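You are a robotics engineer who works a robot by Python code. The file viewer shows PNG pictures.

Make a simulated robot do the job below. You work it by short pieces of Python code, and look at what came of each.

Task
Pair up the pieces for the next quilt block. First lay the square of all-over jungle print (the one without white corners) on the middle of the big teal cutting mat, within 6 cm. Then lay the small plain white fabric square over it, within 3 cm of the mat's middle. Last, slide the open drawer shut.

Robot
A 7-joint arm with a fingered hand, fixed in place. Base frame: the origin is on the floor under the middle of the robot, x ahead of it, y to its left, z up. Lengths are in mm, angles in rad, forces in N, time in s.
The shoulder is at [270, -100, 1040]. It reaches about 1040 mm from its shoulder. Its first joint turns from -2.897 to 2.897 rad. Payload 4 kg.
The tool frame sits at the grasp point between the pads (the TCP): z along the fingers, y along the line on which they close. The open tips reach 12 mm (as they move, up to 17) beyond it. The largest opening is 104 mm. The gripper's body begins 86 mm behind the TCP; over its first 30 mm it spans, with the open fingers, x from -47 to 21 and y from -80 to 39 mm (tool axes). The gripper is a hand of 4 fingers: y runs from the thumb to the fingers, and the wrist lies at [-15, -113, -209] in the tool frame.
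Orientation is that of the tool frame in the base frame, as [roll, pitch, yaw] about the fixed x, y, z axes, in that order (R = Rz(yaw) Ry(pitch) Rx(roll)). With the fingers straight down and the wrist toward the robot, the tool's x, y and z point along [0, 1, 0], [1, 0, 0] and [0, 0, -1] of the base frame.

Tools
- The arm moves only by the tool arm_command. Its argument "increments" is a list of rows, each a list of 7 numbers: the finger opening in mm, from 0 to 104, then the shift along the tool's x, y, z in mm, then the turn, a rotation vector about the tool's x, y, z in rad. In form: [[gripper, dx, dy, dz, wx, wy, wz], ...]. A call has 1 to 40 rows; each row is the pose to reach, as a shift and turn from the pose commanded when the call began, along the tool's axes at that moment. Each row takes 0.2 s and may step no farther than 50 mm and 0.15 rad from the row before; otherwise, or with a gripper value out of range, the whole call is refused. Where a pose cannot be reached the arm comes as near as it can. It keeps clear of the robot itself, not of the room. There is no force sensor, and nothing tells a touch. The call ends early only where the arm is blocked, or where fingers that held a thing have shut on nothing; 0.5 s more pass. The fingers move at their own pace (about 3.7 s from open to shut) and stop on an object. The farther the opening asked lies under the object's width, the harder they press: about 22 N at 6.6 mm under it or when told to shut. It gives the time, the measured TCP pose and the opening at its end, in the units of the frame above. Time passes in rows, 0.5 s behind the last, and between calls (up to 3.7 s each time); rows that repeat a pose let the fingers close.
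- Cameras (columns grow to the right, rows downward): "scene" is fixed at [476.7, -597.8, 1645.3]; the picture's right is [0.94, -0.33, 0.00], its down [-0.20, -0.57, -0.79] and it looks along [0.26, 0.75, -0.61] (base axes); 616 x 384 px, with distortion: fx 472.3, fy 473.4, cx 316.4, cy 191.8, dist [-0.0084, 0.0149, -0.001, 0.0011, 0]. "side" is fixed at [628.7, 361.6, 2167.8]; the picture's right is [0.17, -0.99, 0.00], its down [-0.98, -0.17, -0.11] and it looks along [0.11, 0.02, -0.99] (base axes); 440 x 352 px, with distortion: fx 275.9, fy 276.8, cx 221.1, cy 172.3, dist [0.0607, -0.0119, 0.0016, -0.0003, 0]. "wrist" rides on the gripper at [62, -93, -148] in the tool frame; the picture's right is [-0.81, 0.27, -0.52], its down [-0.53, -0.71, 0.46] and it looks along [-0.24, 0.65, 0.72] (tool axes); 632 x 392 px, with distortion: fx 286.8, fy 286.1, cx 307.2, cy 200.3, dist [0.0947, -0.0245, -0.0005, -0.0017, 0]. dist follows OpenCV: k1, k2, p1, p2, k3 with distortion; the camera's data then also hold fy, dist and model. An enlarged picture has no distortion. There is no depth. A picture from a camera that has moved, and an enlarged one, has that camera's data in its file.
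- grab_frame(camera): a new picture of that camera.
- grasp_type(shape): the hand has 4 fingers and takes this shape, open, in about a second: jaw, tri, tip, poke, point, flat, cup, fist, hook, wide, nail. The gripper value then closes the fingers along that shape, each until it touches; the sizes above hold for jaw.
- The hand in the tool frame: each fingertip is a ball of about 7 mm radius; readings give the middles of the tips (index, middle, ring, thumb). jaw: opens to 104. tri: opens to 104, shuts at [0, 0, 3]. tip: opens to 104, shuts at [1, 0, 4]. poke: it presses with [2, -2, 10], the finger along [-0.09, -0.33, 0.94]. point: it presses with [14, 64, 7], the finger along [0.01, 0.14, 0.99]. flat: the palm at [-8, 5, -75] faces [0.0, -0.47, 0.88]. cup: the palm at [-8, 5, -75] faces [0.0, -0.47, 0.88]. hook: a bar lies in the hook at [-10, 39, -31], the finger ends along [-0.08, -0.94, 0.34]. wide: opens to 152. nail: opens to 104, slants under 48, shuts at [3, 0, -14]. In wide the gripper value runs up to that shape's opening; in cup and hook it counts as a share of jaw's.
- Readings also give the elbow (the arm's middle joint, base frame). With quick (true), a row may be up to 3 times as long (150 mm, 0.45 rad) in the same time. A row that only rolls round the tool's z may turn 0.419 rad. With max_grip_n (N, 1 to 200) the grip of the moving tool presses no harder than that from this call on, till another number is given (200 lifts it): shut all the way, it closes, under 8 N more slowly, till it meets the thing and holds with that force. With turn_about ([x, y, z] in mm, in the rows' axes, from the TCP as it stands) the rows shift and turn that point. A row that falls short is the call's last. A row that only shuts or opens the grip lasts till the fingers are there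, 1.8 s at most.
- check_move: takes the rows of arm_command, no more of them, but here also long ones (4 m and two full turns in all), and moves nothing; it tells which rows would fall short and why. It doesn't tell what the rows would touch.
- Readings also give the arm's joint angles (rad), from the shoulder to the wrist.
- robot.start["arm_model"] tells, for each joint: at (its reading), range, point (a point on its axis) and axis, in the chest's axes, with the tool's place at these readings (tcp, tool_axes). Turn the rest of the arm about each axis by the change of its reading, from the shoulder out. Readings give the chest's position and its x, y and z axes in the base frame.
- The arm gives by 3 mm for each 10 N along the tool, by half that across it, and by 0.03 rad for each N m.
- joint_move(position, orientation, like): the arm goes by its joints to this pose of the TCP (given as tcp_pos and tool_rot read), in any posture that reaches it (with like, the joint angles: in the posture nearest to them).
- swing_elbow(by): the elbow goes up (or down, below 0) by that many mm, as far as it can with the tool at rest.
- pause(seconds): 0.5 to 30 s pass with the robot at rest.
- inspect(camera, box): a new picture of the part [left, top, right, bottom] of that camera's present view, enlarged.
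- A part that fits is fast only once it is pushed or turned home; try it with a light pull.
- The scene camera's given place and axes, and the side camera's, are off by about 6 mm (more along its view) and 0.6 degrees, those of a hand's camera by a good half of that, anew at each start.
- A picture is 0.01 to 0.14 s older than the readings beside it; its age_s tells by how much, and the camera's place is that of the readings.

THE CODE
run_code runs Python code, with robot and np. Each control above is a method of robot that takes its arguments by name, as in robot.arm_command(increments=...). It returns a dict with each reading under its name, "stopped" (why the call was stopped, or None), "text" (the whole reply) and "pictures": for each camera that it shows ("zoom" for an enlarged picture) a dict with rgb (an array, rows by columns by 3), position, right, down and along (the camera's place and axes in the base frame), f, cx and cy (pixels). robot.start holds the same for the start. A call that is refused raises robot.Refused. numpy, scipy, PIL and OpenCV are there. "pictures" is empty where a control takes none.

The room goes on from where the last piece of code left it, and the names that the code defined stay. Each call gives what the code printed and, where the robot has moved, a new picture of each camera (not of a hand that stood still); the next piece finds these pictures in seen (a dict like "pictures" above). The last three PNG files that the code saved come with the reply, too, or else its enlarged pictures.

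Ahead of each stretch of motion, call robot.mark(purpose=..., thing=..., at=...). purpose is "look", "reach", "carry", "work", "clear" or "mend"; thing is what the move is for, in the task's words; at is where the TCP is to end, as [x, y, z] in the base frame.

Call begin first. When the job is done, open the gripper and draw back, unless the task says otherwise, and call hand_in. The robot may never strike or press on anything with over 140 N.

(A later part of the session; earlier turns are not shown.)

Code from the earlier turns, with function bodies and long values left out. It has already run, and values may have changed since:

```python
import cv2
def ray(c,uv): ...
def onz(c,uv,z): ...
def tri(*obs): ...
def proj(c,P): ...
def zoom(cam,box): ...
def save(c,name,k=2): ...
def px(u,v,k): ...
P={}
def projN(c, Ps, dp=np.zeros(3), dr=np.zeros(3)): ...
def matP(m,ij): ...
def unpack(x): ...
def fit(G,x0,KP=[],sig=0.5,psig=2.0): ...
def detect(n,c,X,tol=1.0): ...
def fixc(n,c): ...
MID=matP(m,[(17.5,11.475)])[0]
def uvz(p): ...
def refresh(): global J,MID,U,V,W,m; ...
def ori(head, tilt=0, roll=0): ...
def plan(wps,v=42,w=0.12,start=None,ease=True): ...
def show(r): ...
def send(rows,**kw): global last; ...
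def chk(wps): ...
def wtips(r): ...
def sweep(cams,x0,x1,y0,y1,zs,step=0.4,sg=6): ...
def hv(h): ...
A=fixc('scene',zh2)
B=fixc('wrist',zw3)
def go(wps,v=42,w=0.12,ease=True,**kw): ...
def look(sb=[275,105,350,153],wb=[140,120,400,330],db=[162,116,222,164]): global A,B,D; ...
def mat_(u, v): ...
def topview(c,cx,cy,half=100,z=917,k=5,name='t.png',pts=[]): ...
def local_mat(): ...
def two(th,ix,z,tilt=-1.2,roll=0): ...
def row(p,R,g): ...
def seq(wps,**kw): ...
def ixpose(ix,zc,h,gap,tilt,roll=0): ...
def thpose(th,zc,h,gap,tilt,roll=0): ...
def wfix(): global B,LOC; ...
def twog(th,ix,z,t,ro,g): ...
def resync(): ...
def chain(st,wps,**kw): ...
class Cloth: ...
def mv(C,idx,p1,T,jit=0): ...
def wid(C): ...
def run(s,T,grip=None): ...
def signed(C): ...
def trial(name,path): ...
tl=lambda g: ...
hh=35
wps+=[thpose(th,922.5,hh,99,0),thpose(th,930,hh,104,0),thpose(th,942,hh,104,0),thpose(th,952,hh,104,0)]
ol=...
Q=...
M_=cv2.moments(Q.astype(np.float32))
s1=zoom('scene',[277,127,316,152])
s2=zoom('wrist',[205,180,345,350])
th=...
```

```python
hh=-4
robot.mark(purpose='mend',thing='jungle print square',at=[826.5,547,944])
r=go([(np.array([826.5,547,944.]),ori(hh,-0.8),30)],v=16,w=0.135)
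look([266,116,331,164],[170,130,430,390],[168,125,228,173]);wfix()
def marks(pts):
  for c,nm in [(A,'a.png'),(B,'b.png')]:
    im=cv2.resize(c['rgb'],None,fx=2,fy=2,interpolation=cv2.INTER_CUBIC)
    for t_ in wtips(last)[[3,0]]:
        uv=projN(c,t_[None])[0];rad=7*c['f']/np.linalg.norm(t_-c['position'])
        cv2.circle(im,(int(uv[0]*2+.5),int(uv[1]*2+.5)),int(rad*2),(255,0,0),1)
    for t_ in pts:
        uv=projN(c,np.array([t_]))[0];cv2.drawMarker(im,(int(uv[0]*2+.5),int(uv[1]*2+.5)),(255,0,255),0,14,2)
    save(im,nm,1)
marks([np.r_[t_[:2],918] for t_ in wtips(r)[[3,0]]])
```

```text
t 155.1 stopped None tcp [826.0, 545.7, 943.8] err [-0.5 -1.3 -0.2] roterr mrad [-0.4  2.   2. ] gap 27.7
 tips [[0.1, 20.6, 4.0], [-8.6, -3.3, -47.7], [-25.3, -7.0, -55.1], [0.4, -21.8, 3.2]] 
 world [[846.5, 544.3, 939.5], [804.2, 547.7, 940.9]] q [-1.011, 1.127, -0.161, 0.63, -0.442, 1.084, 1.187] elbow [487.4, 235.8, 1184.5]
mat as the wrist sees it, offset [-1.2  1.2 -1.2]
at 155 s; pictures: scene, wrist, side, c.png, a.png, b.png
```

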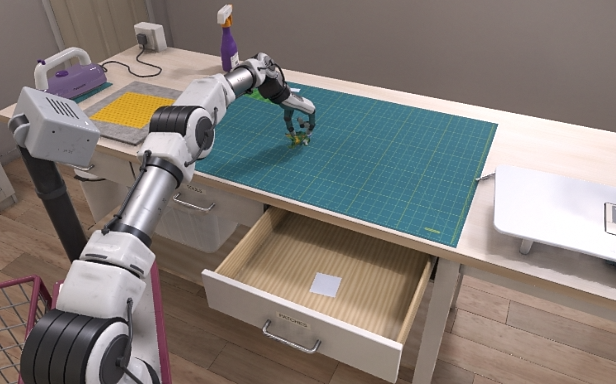

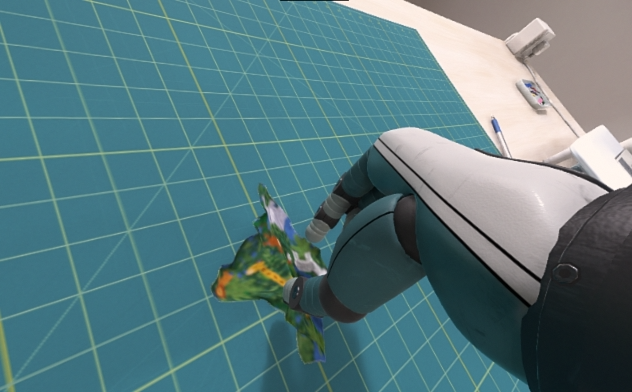

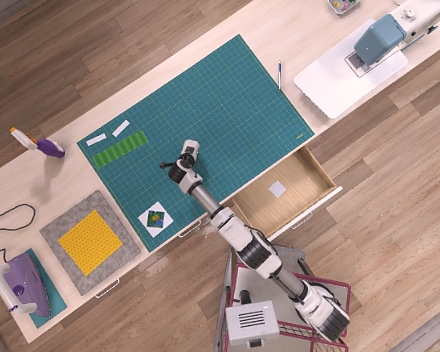

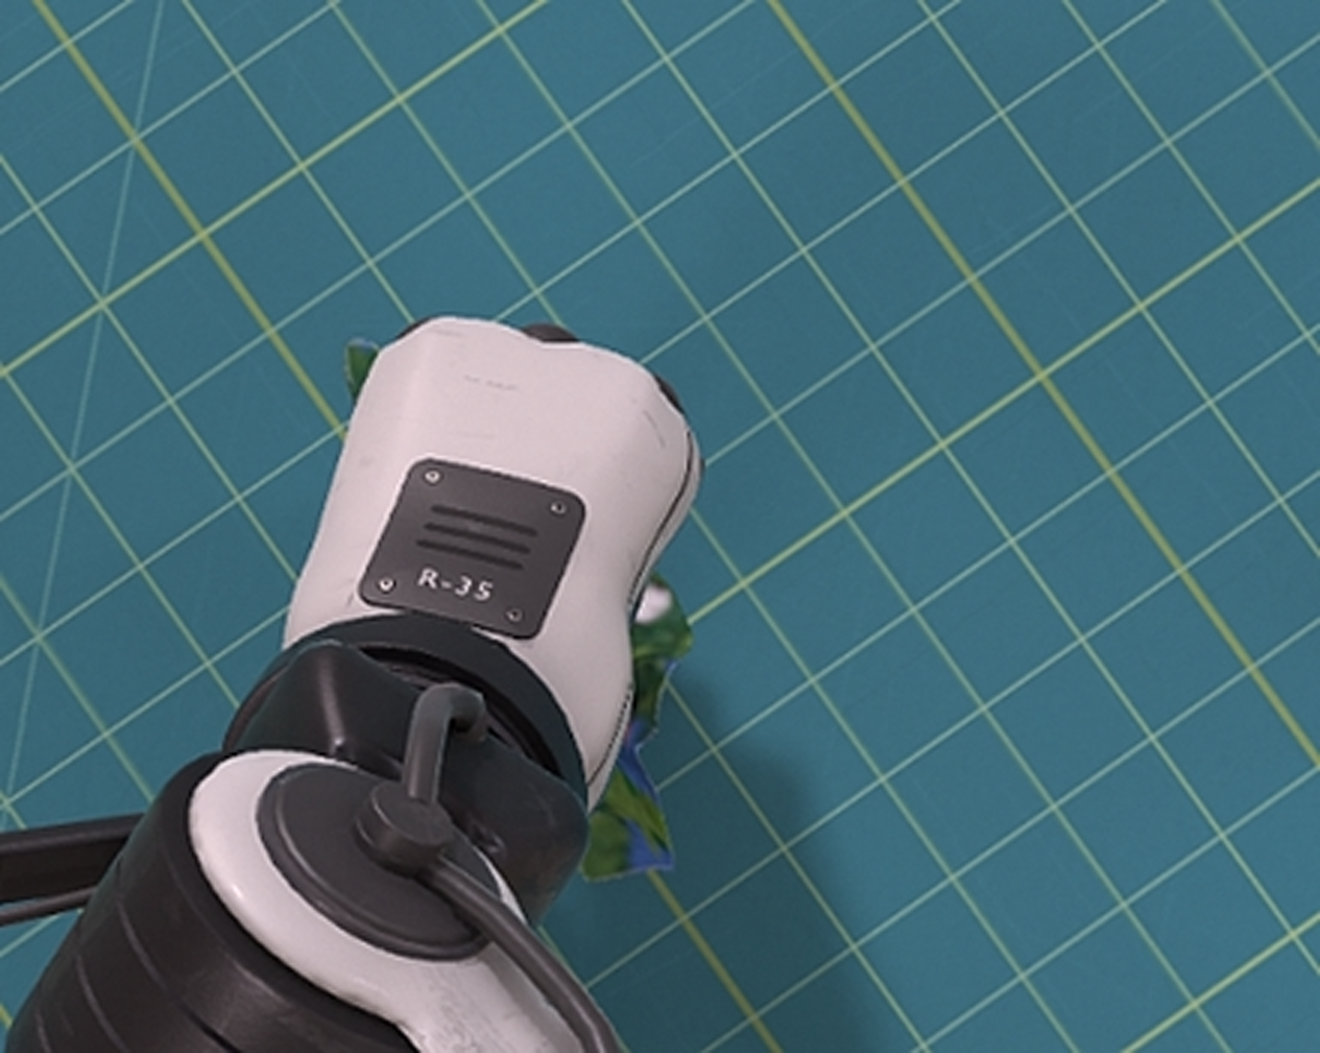

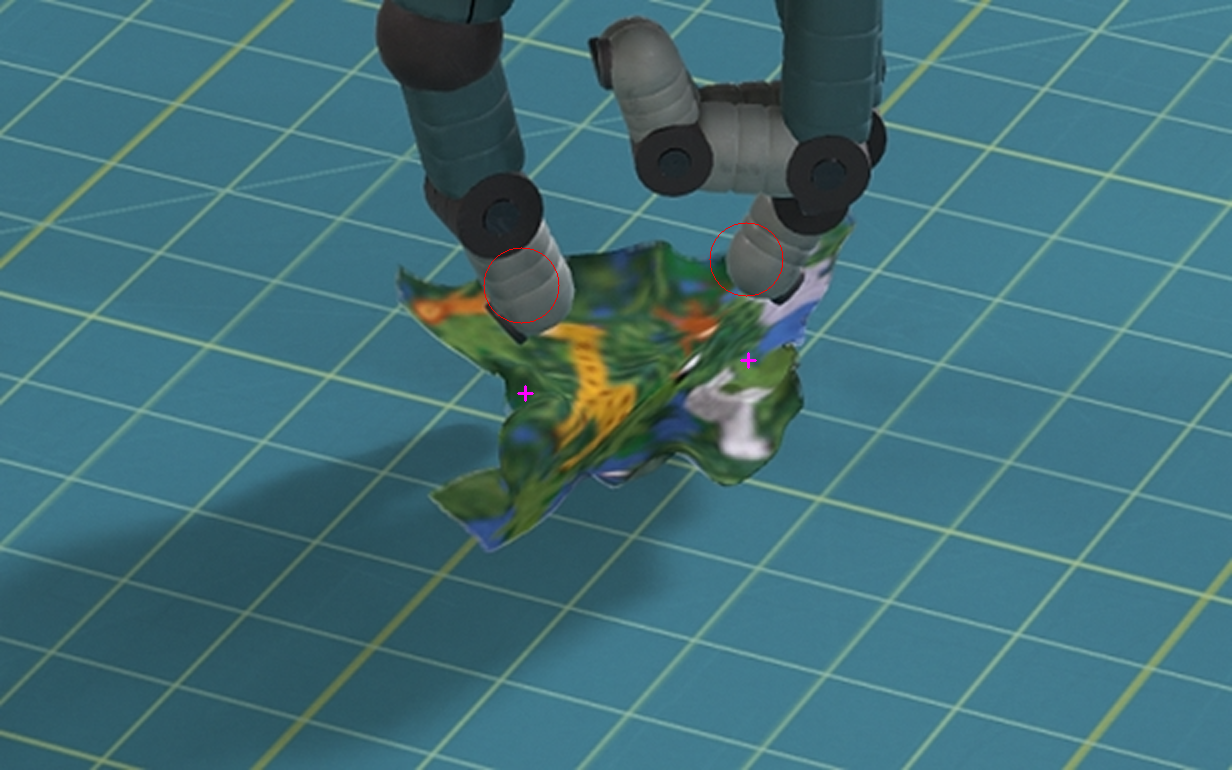

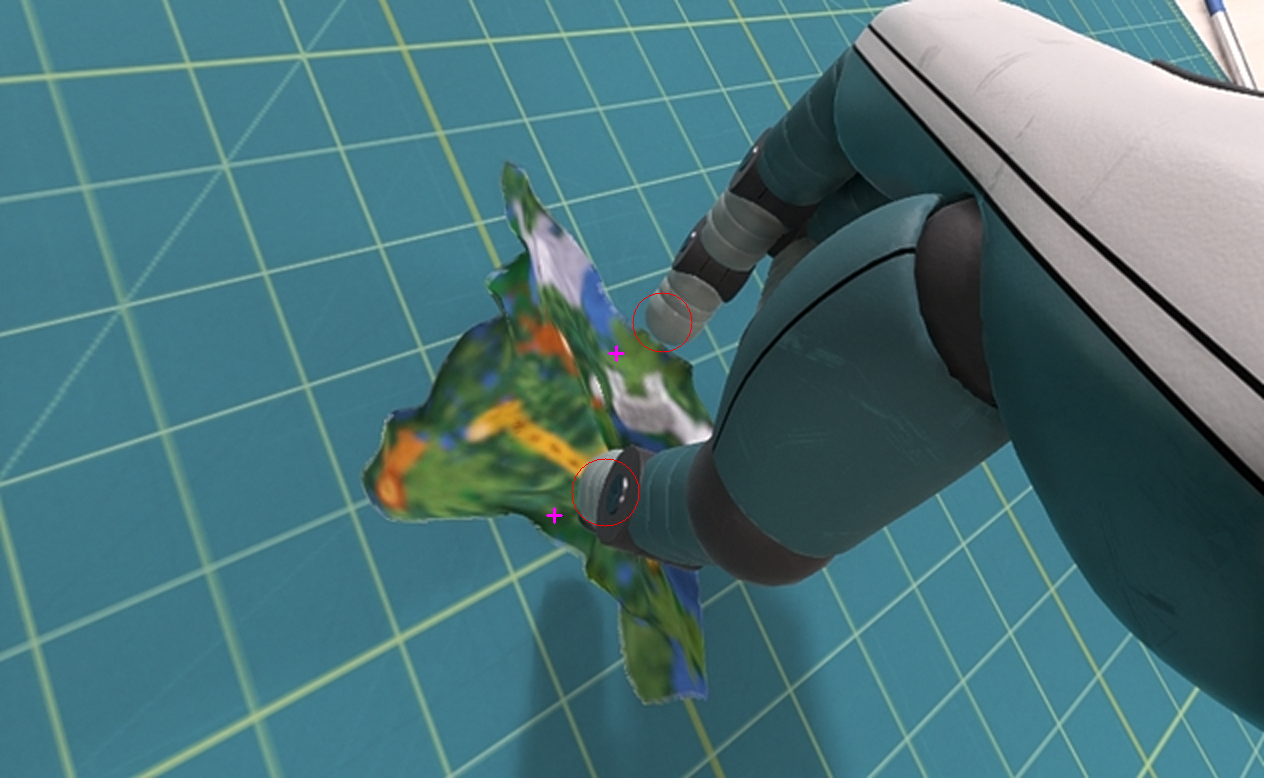

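```python
c_=np.array([826.5,547.]);hh=-4
wps=[(np.r_[c_,z_],ori(hh,-0.8),30) for z_ in [938,932,928]]+[(np.r_[c_,925],ori(hh,-0.8),30)]
gs=list(np.arange(34,75,5))+[79,84,89,89];zs=[924]*9+[926.5,934,945,953]
for g,z_ in zip(gs,zs): wps.append((np.r_[c_+hv(hh)[:2]*(g-30)*0.3,z_],ori(hh,float(np.interp(g,[30,50],[-0.8,0]))),float(g)))
robot.mark(purpose='mend',thing='jungle print square',at=[float(x) for x in wps[-1][0]])
r=seq(wps)
look([270,114,335,162],[170,130,430,390],[168,122,228,170])
```

```text
t 158.8 stopped None tcp [845.0, 545.3, 951.8] err [ 0.8 -0.5 -1.2] roterr mrad [4.6 1.  2. ] gap 90.6
 tips [[0.2, 52.1, 4.2], [-8.6, -3.3, -47.7], [-25.3, -7.0, -55.1], [0.4, -51.9, 3.1]] 
 world [[897.0, 541.8, 947.4], [793.2, 549.4, 948.9]] q [-0.983, 1.187, -0.155, 0.487, -0.431, 1.147, 1.136] elbow [500.0, 237.6, 1160.0]
at 159 s; pictures: scene, wrist, side, a.png, b.png, c.png
```

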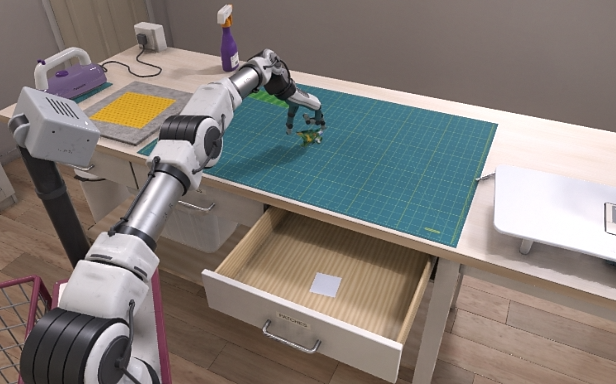

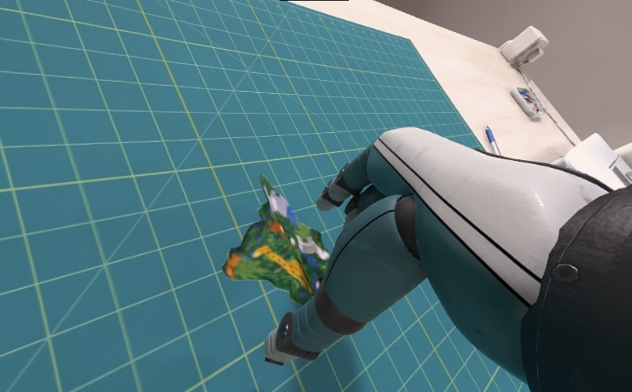

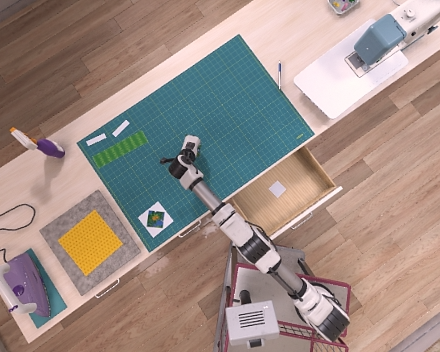

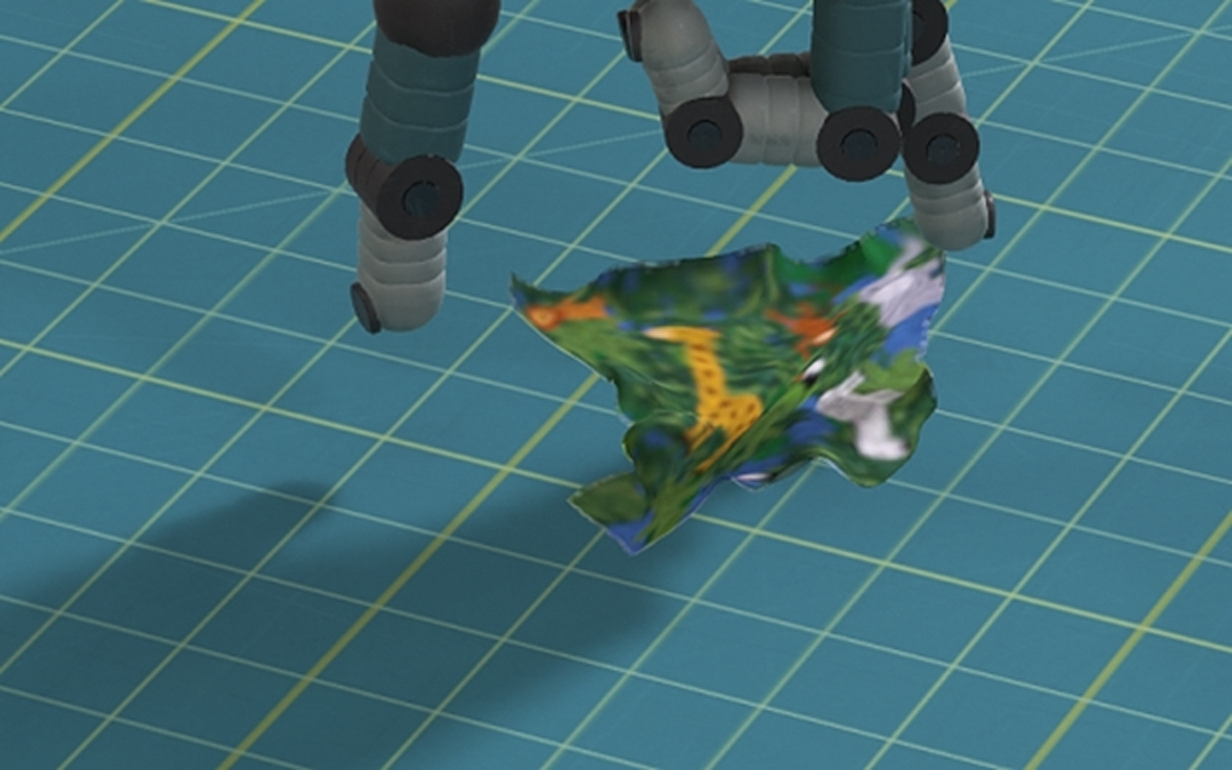

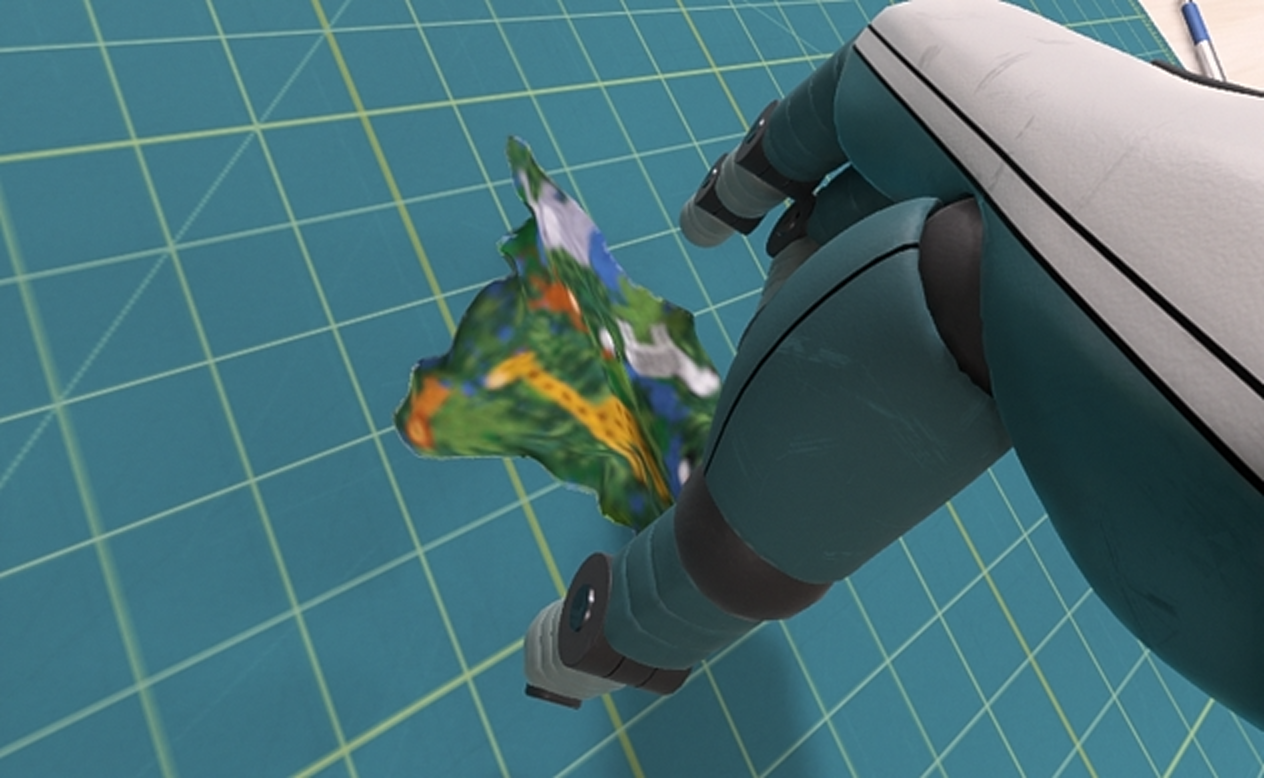

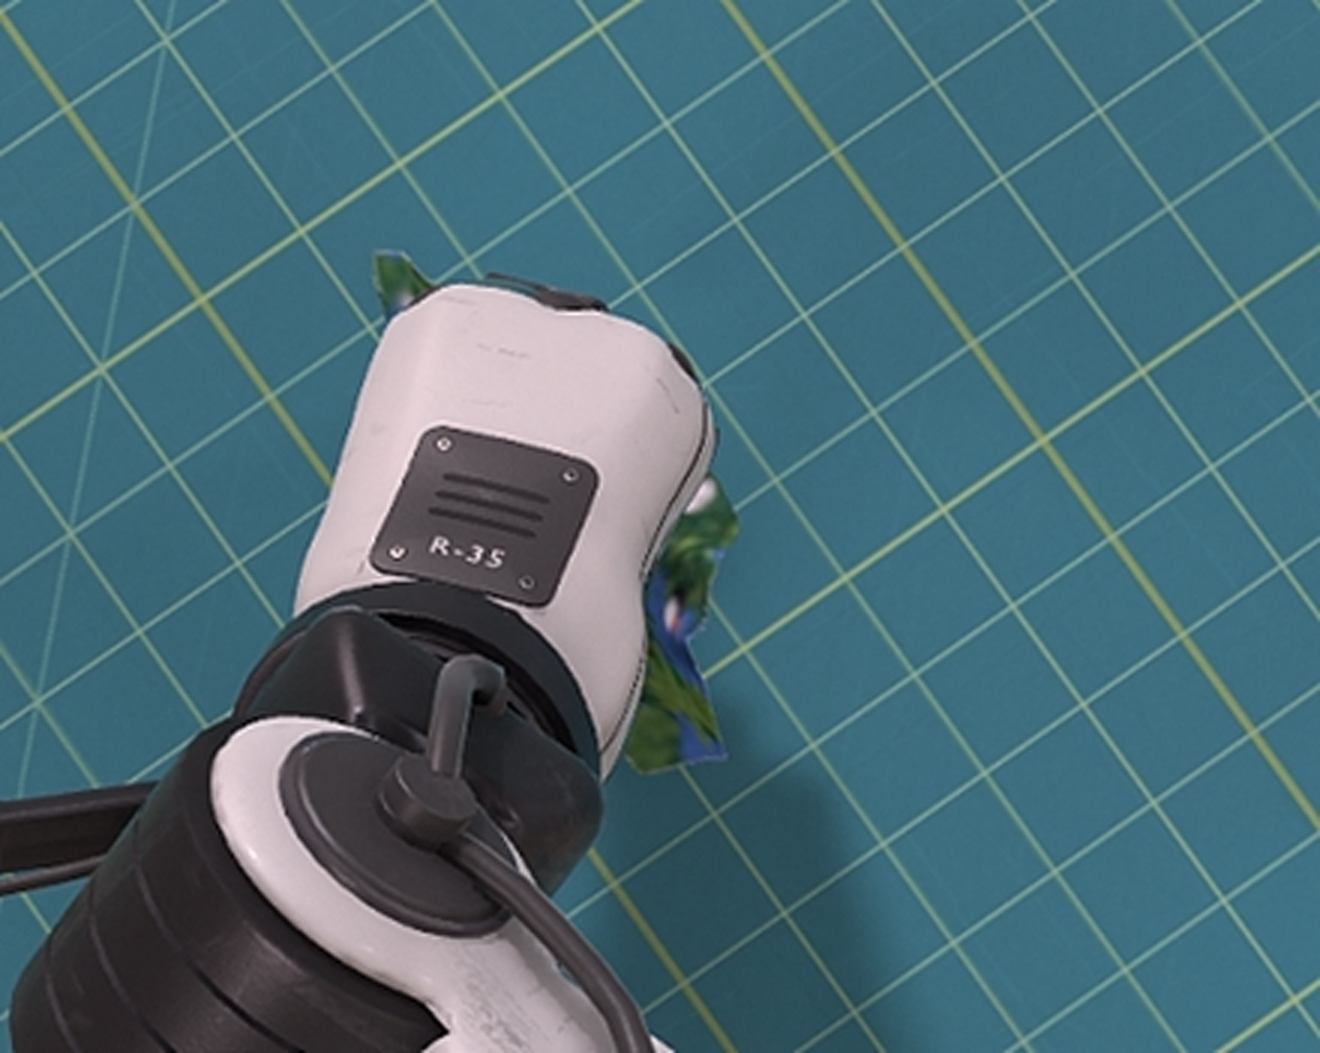

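```python
wfix();topview(B,865,540,75,919,6,'t.png',[(862,572),(858,519)]);topview(A,865,540,75,918,6,'t2.png',[(862,572),(858,519)])
for hd in [80,85,88,92]:
    rws=plan([(np.array([860,546,945.]),ori(hd),40),(np.array([860,546,924.]),ori(hd),40),(np.array([890,530,924.]),ori(hd-12),70),(np.array([890,530,950.]),ori(hd-12),80)])
    print(hd,robot.check_move(increments=rws)['text'][:200])
```

```text
mat as the wrist sees it, offset [-0.6  0.8 -0.8]
80 every row is in reach
fingertips at the last pose, as now bent (base frame): [[909.0, 578.0, 946.0], [897.0, 523.0, 997.0], [910.0, 514.0, 1005.0], [870.0, 482.0, 947.0]]
85 every row is in reach
fingertips at the last pose, as now bent (base frame): [[905.0, 580.0, 946.0], [897.0, 523.0, 997.0], [912.0, 516.0, 1005.0], [875.0, 480.0, 947.0]]
88 would fall short: row 21, 22 (row 21: the arm is stretched; short by 3.0 mm and 0.035 rad; another posture of the arm reaches the last pose)
fingertips at the last pose, as now bent (base frame): [[90
92 would fall short: row 19, 20, 21, 22, 23, 24, 25, 26, 27, 28, 29, 30, 32, 33, 34, 35 (row 19: the arm is stretched; short by 3.0 mm and 0.052 rad; no clear posture reaches the last pose from here; it
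at 159 s; pictures: scene, wrist, side, t.png, t2.png
```

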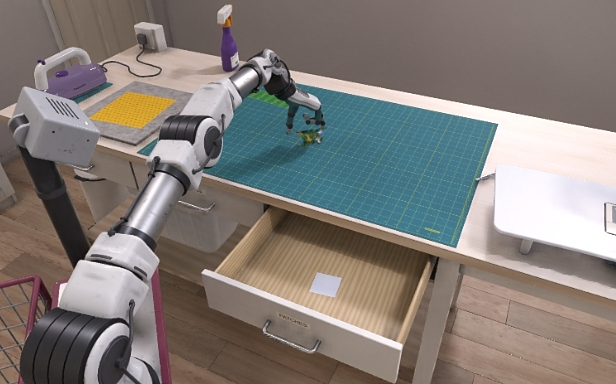

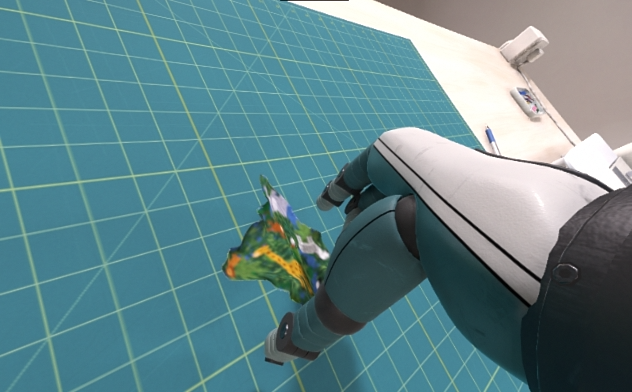

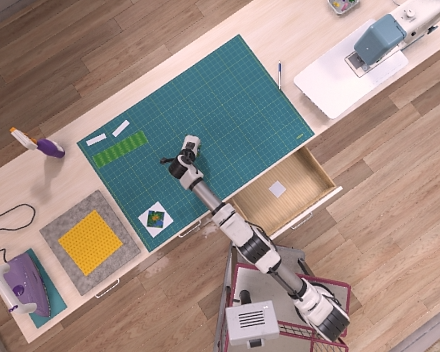

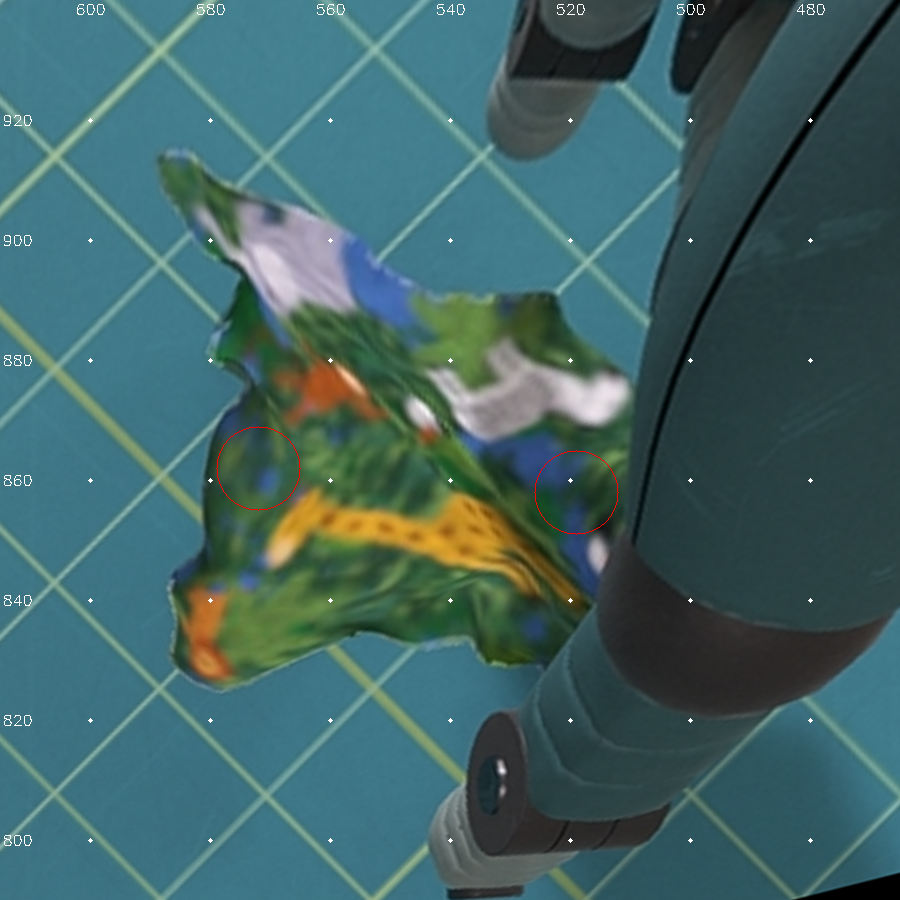

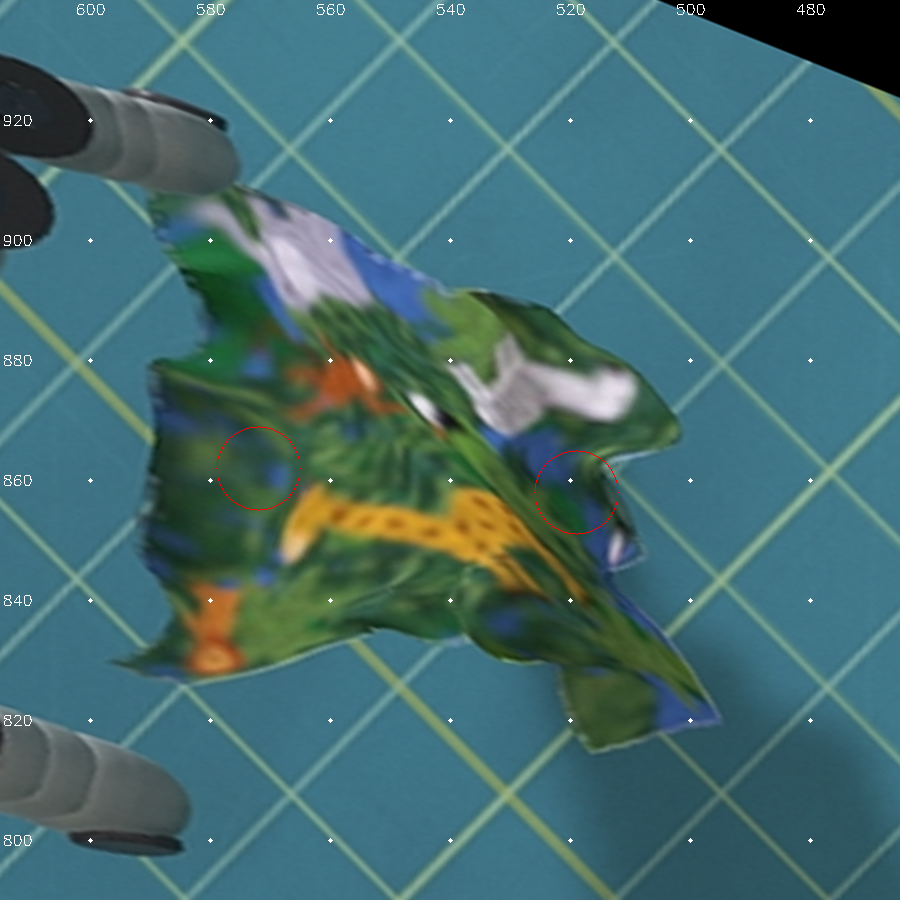

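```python
hh=85
robot.mark(purpose='mend',thing='jungle print square',at=[859.5,545,945])
r=go([(np.array([859.5,545,945.]),ori(hh,0),41)],v=16,w=0.135)
look([276,112,341,160],[170,130,430,390],[168,120,228,168]);wfix()
marks([np.r_[t_[:2],918] for t_ in wtips(r)[[3,0]]])
```

```text
t 162.1 stopped None tcp [861.0, 544.9, 946.1] err [ 1.5 -0.1  1.1] roterr mrad [-2.6 -1.  -0.7] gap 42.0
 tips [[-0.3, 26.6, 3.9], [-8.6, -3.3, -47.7], [-25.3, -7.0, -55.1], [0.5, -29.2, 1.8]] 
 world [[863.6, 571.4, 942.3], [858.0, 515.9, 944.2]] q [-0.642, 1.325, 0.716, 0.281, -0.264, 1.101, -0.757] elbow [590.6, 170.7, 1112.7]
mat as the wrist sees it, offset [ 1.6  1.8 -1.1]
at 162 s; pictures: scene, wrist, side, c.png, a.png, b.png
```

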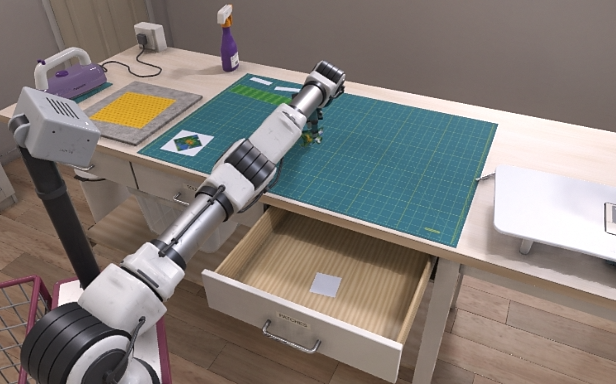

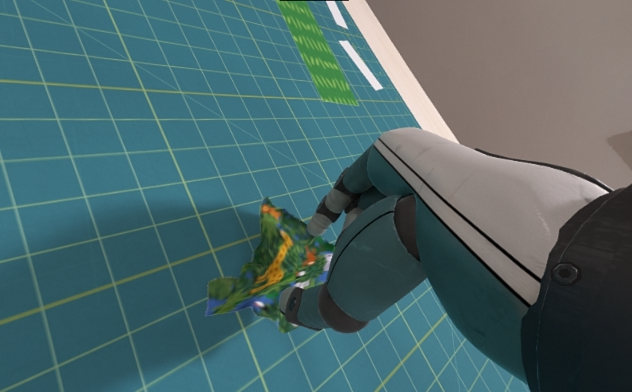

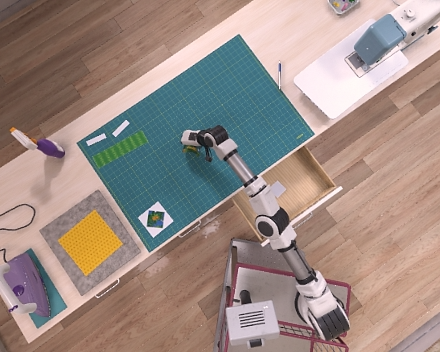

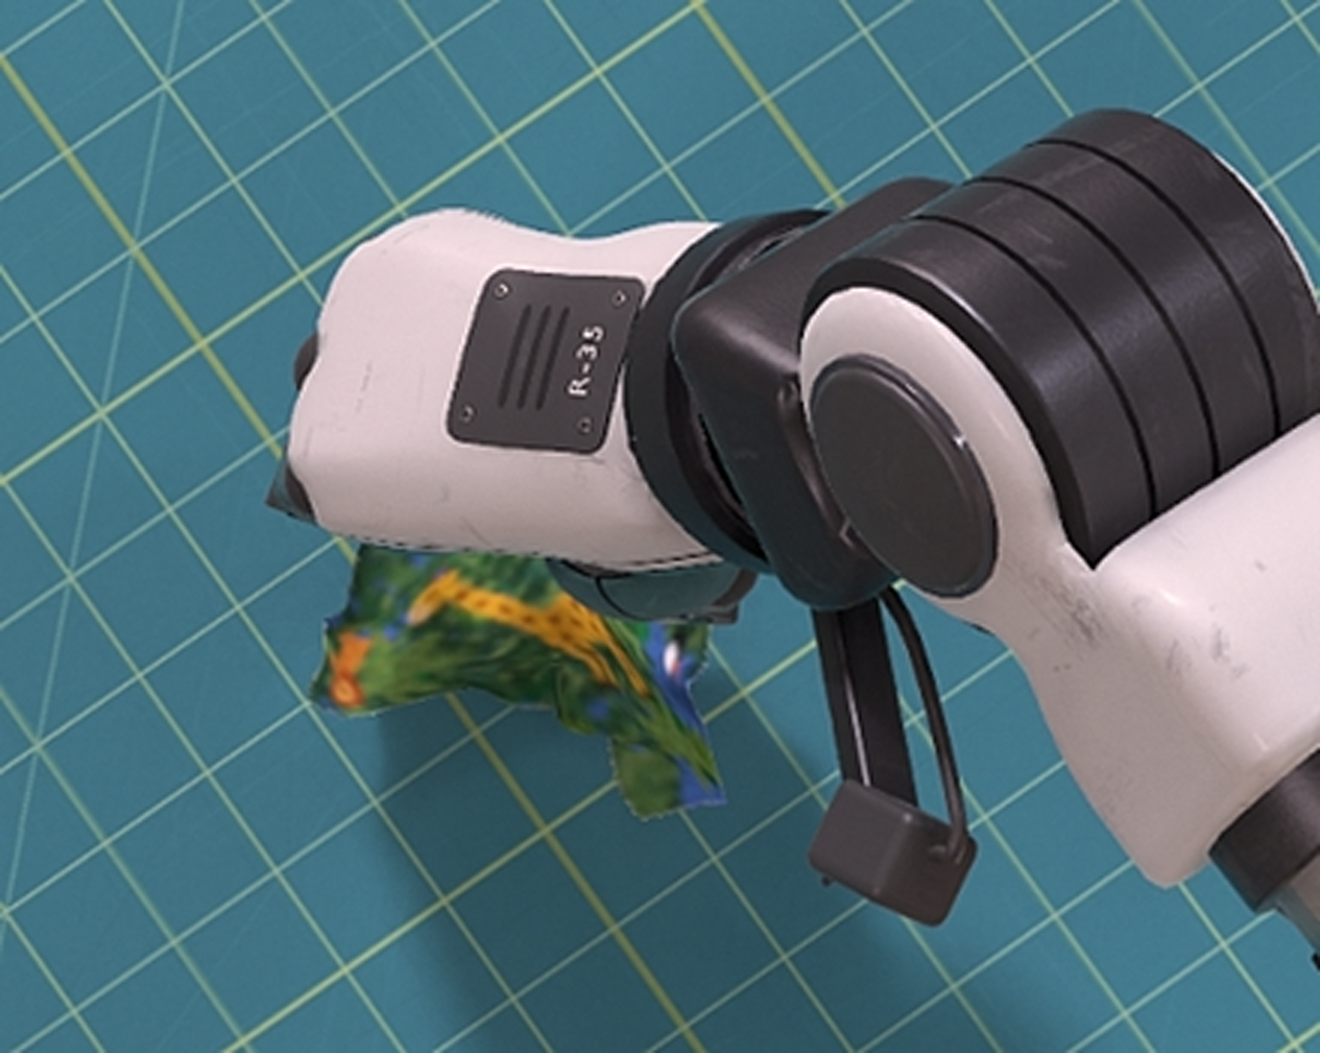

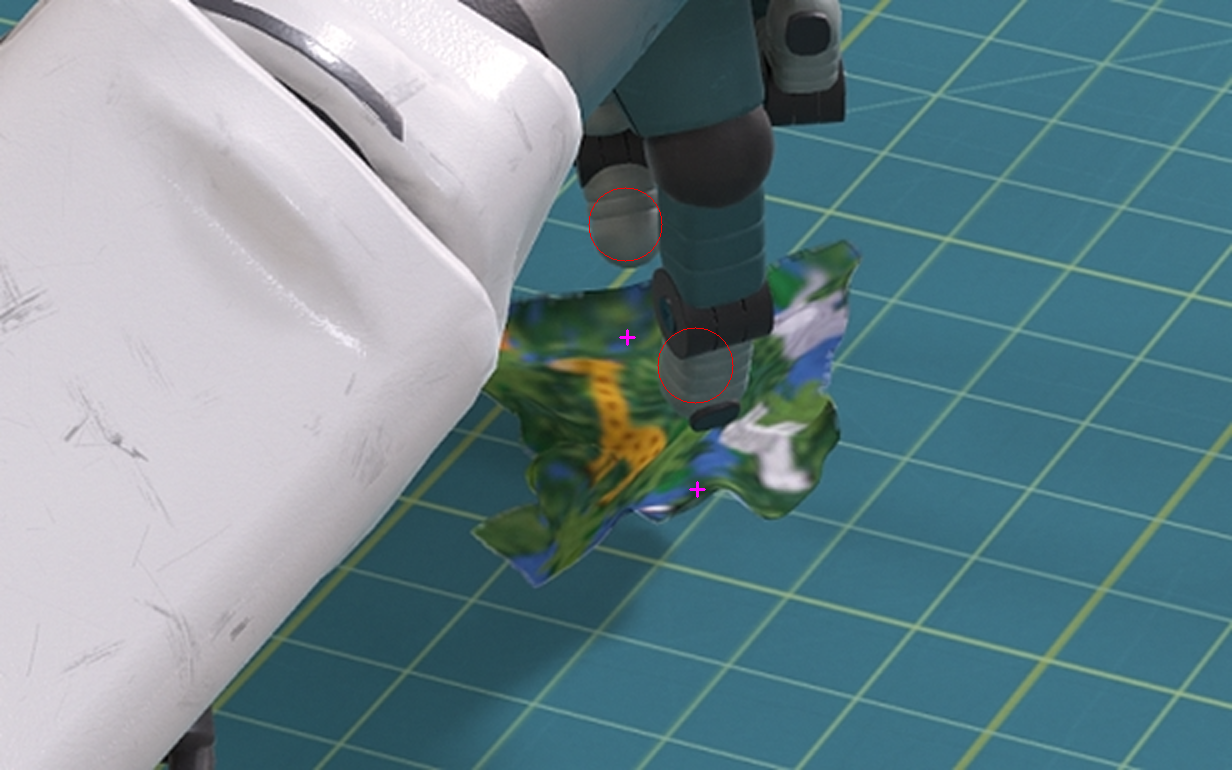

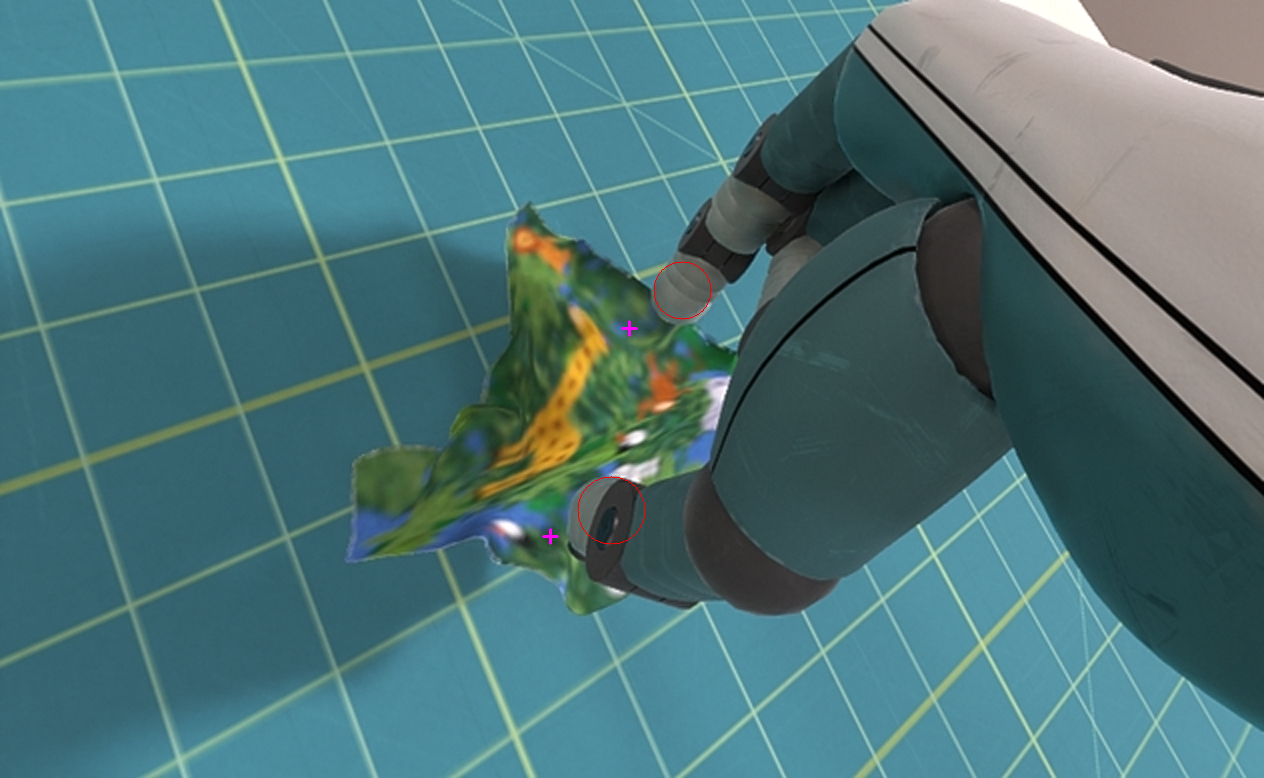

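```python
c_=np.array([858,548.5]);e_=np.array([892,533.])
wps=[(np.r_[c_,z_],ori(84,0.2),41) for z_ in [938,932,928,924.5]]
gs=[44.5,48.5,52.5,56.5,60.5,64.5]
for g,f_ in zip(gs,[.1,.28,.48,.68,.87,1]): wps.append((np.r_[c_+(e_-c_)*f_,923.5],ori(84-18*f_,0),g))
for g,z_ in [(68.5,926.5),(72.5,935),(76,950),(76,965)]: wps.append((np.r_[e_-(2 if z_>940 else 0)*(z_-940)/10,z_],ori(66-max(0,z_-935)/4,0),g))
robot.mark(purpose='carry',thing='jungle print square',at=[892,533,924])
r=seq(wps)
look([284,112,349,160],[170,130,430,390],[170,116,230,164])
```

```text
t 165.3 stopped None tcp [886.8, 528.2, 967.1] err [-0.2  0.2  2.1] roterr mrad [-1.6  5.  -1.2] gap 76.4
 tips [[-0.8, 44.7, 4.0], [-8.6, -3.3, -47.7], [-25.3, -7.0, -55.1], [-0.2, -45.6, 3.5]] 
 world [[910.8, 565.9, 963.2], [863.2, 489.2, 963.5]] q [-0.585, 1.127, 0.538, 0.648, -0.38, 0.805, -0.168] elbow [591.6, 136.5, 1189.4]
at 165 s; pictures: scene, wrist, side, a.png, b.png, c.png
```

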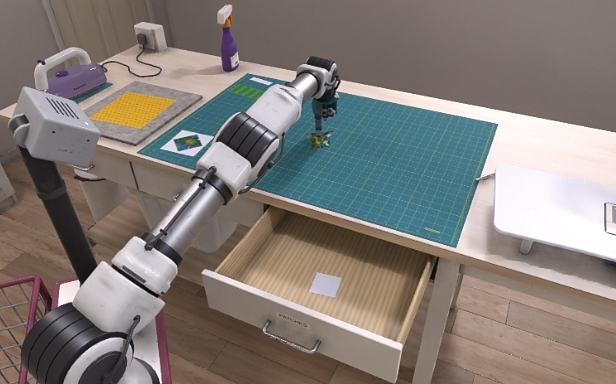

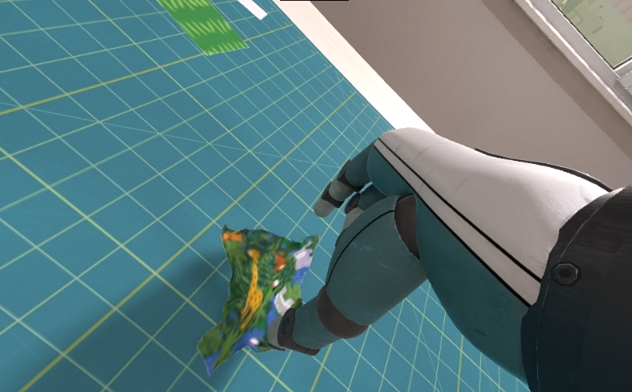

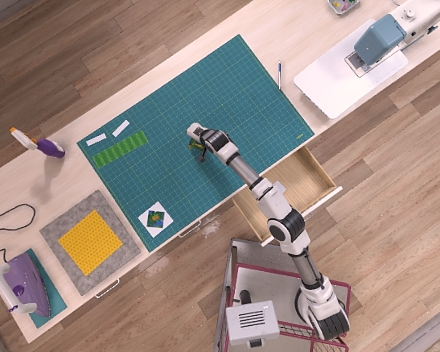

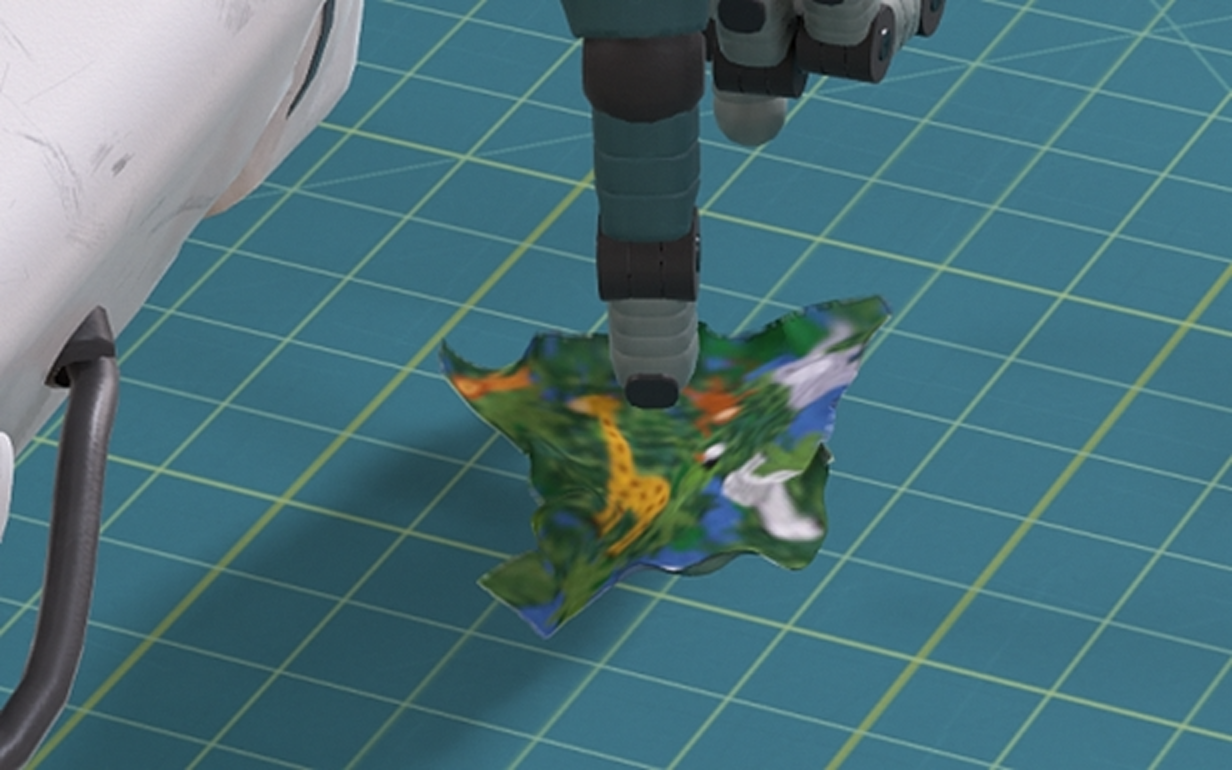

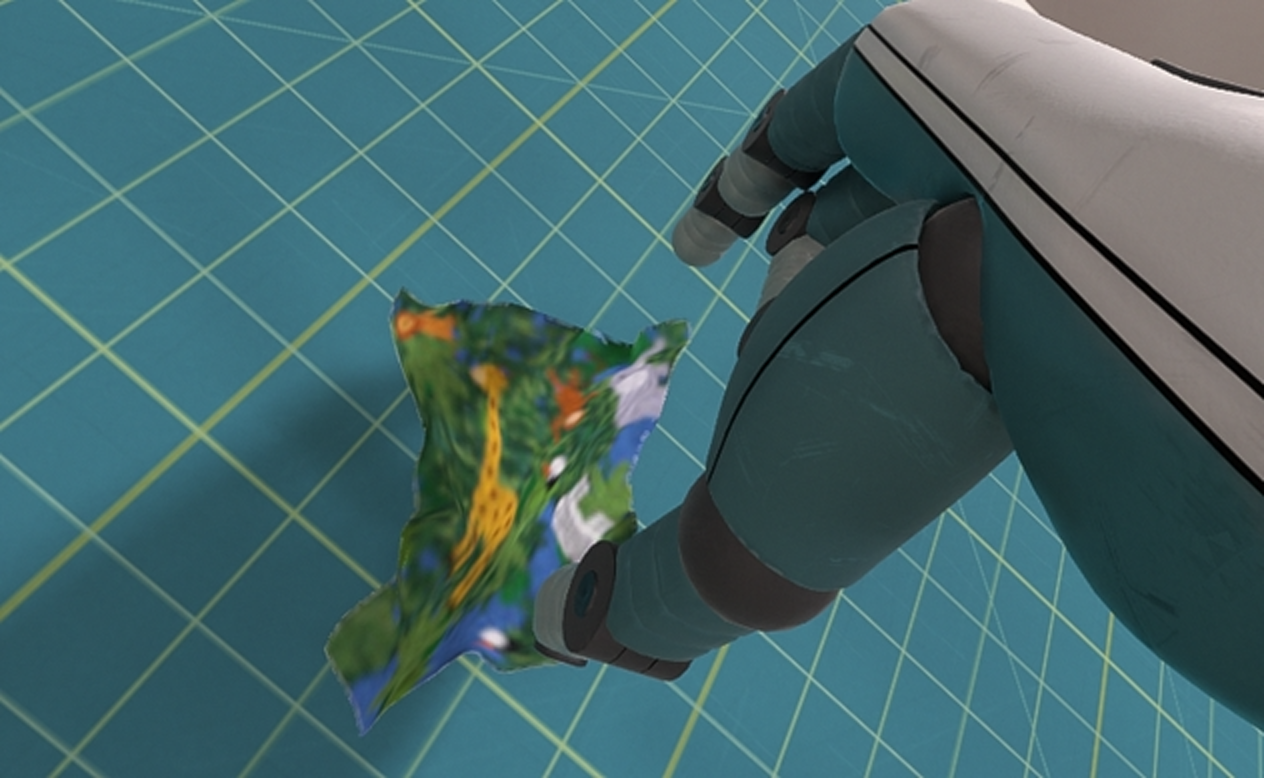

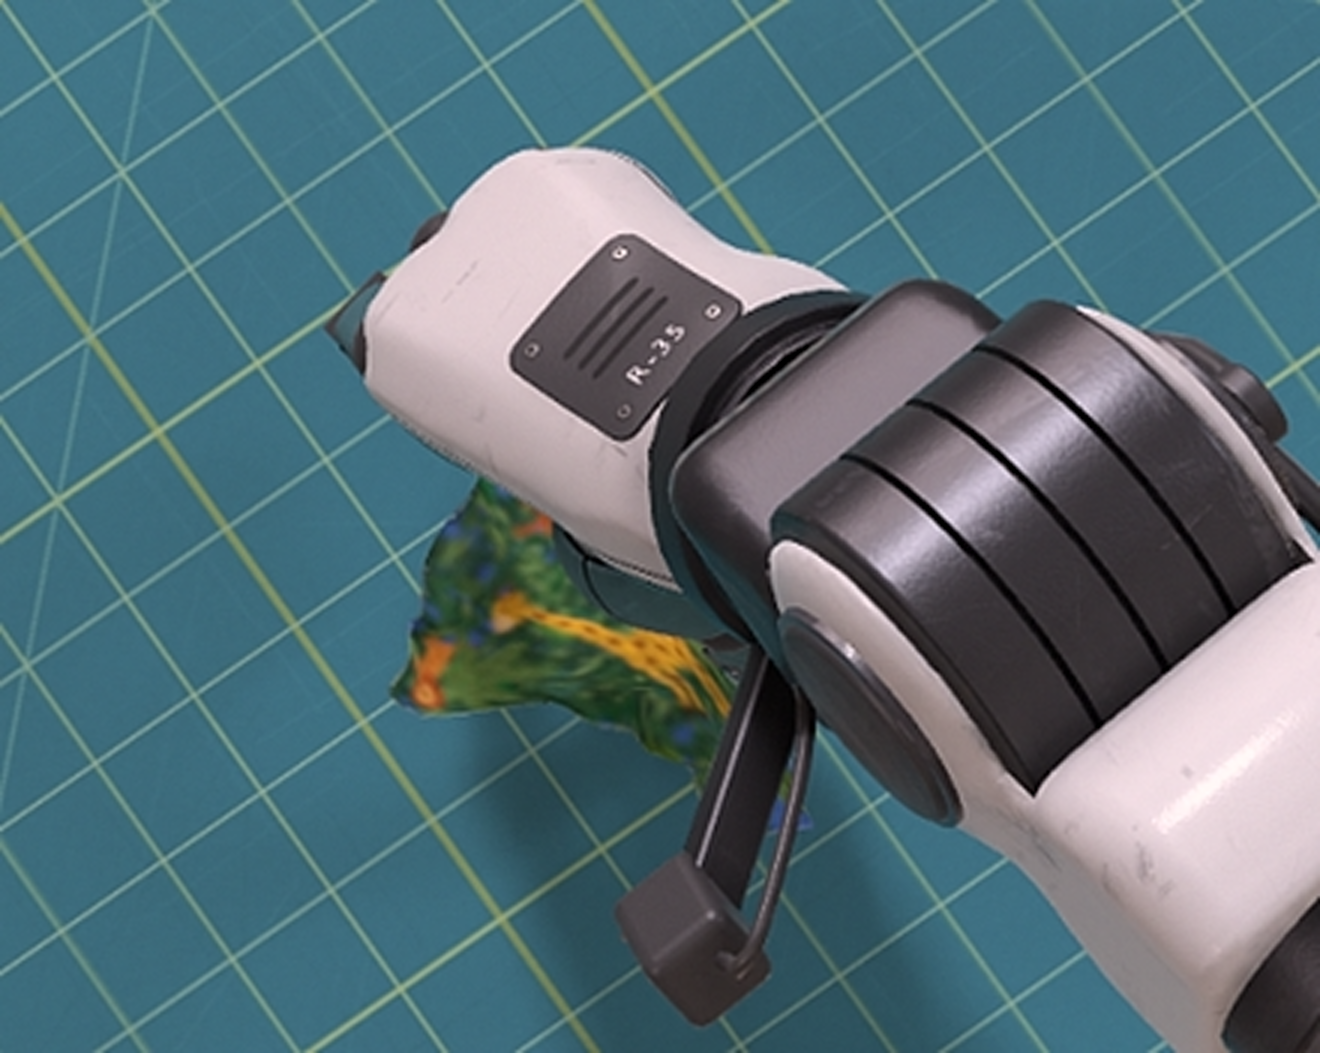

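```python
ol=[(444,341),(490,372),(525,360),(535,335),(700,323),(740,335),(800,305),(878,295),(890,317),(835,420),(830,520),(800,570),(745,553),(685,574),(630,570),(548,638),(478,583),(535,545),(530,460),(450,385)]
Q=np.array([onz(A,px(*q_,2),919)[:2] for q_ in ol]);M_=cv2.moments(Q.astype(np.float32));cen=np.array([M_['m10'],M_['m01']])/M_['m00'];print(M_['m00']/112**2,cen,cv2.contourArea(cv2.convexHull(Q.astype(np.float32)))/112**2,np.linalg.norm(cen-MID[:2]))
wfix();topview(B,885,530,75,919,6,'t.png',[MID]);topview(A,885,530,75,918,6,'t2.png',[MID])
print({k_:np.round(v_,1) for k_,v_ in P.items()})
```

```text
0.4483213121959719 [880.8 523.4] 0.5649526719979785 19.646113891115224
mat as the wrist sees it, offset [ 1.3  2.  -0.1]
{'matNL': array([364.5, 644.5, 917.3]), 'matFL': array([ 786.5, 1067.1,  917.3]), 'matFR': array([1433.5,  422. ,  916.1]), 'matNR': array([1009.5,   -2. ,  916.4]), 'j1': array([956.2, 203.8, 916.6]), 'j2': array([1067.4,  190.4,  916.5]), 'j3': array([1053.6,   78.8,  917.4]), 'j4': array([941.2,  92.1, 917.3]), 'w1': array([736.8, 149.9, 783.6]), 'w2': array([787.3, 111.6, 783.5]), 'w3': array([749.5,  61.2, 783.3]), 'w4': array([698.9,  99.5, 783.4]), 'dfL': array([468. , 153.8, 876.7]), 'dfR': array([ 788.2, -169.3,  879.9])}
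at 165 s; pictures: t.png, t2.png
```

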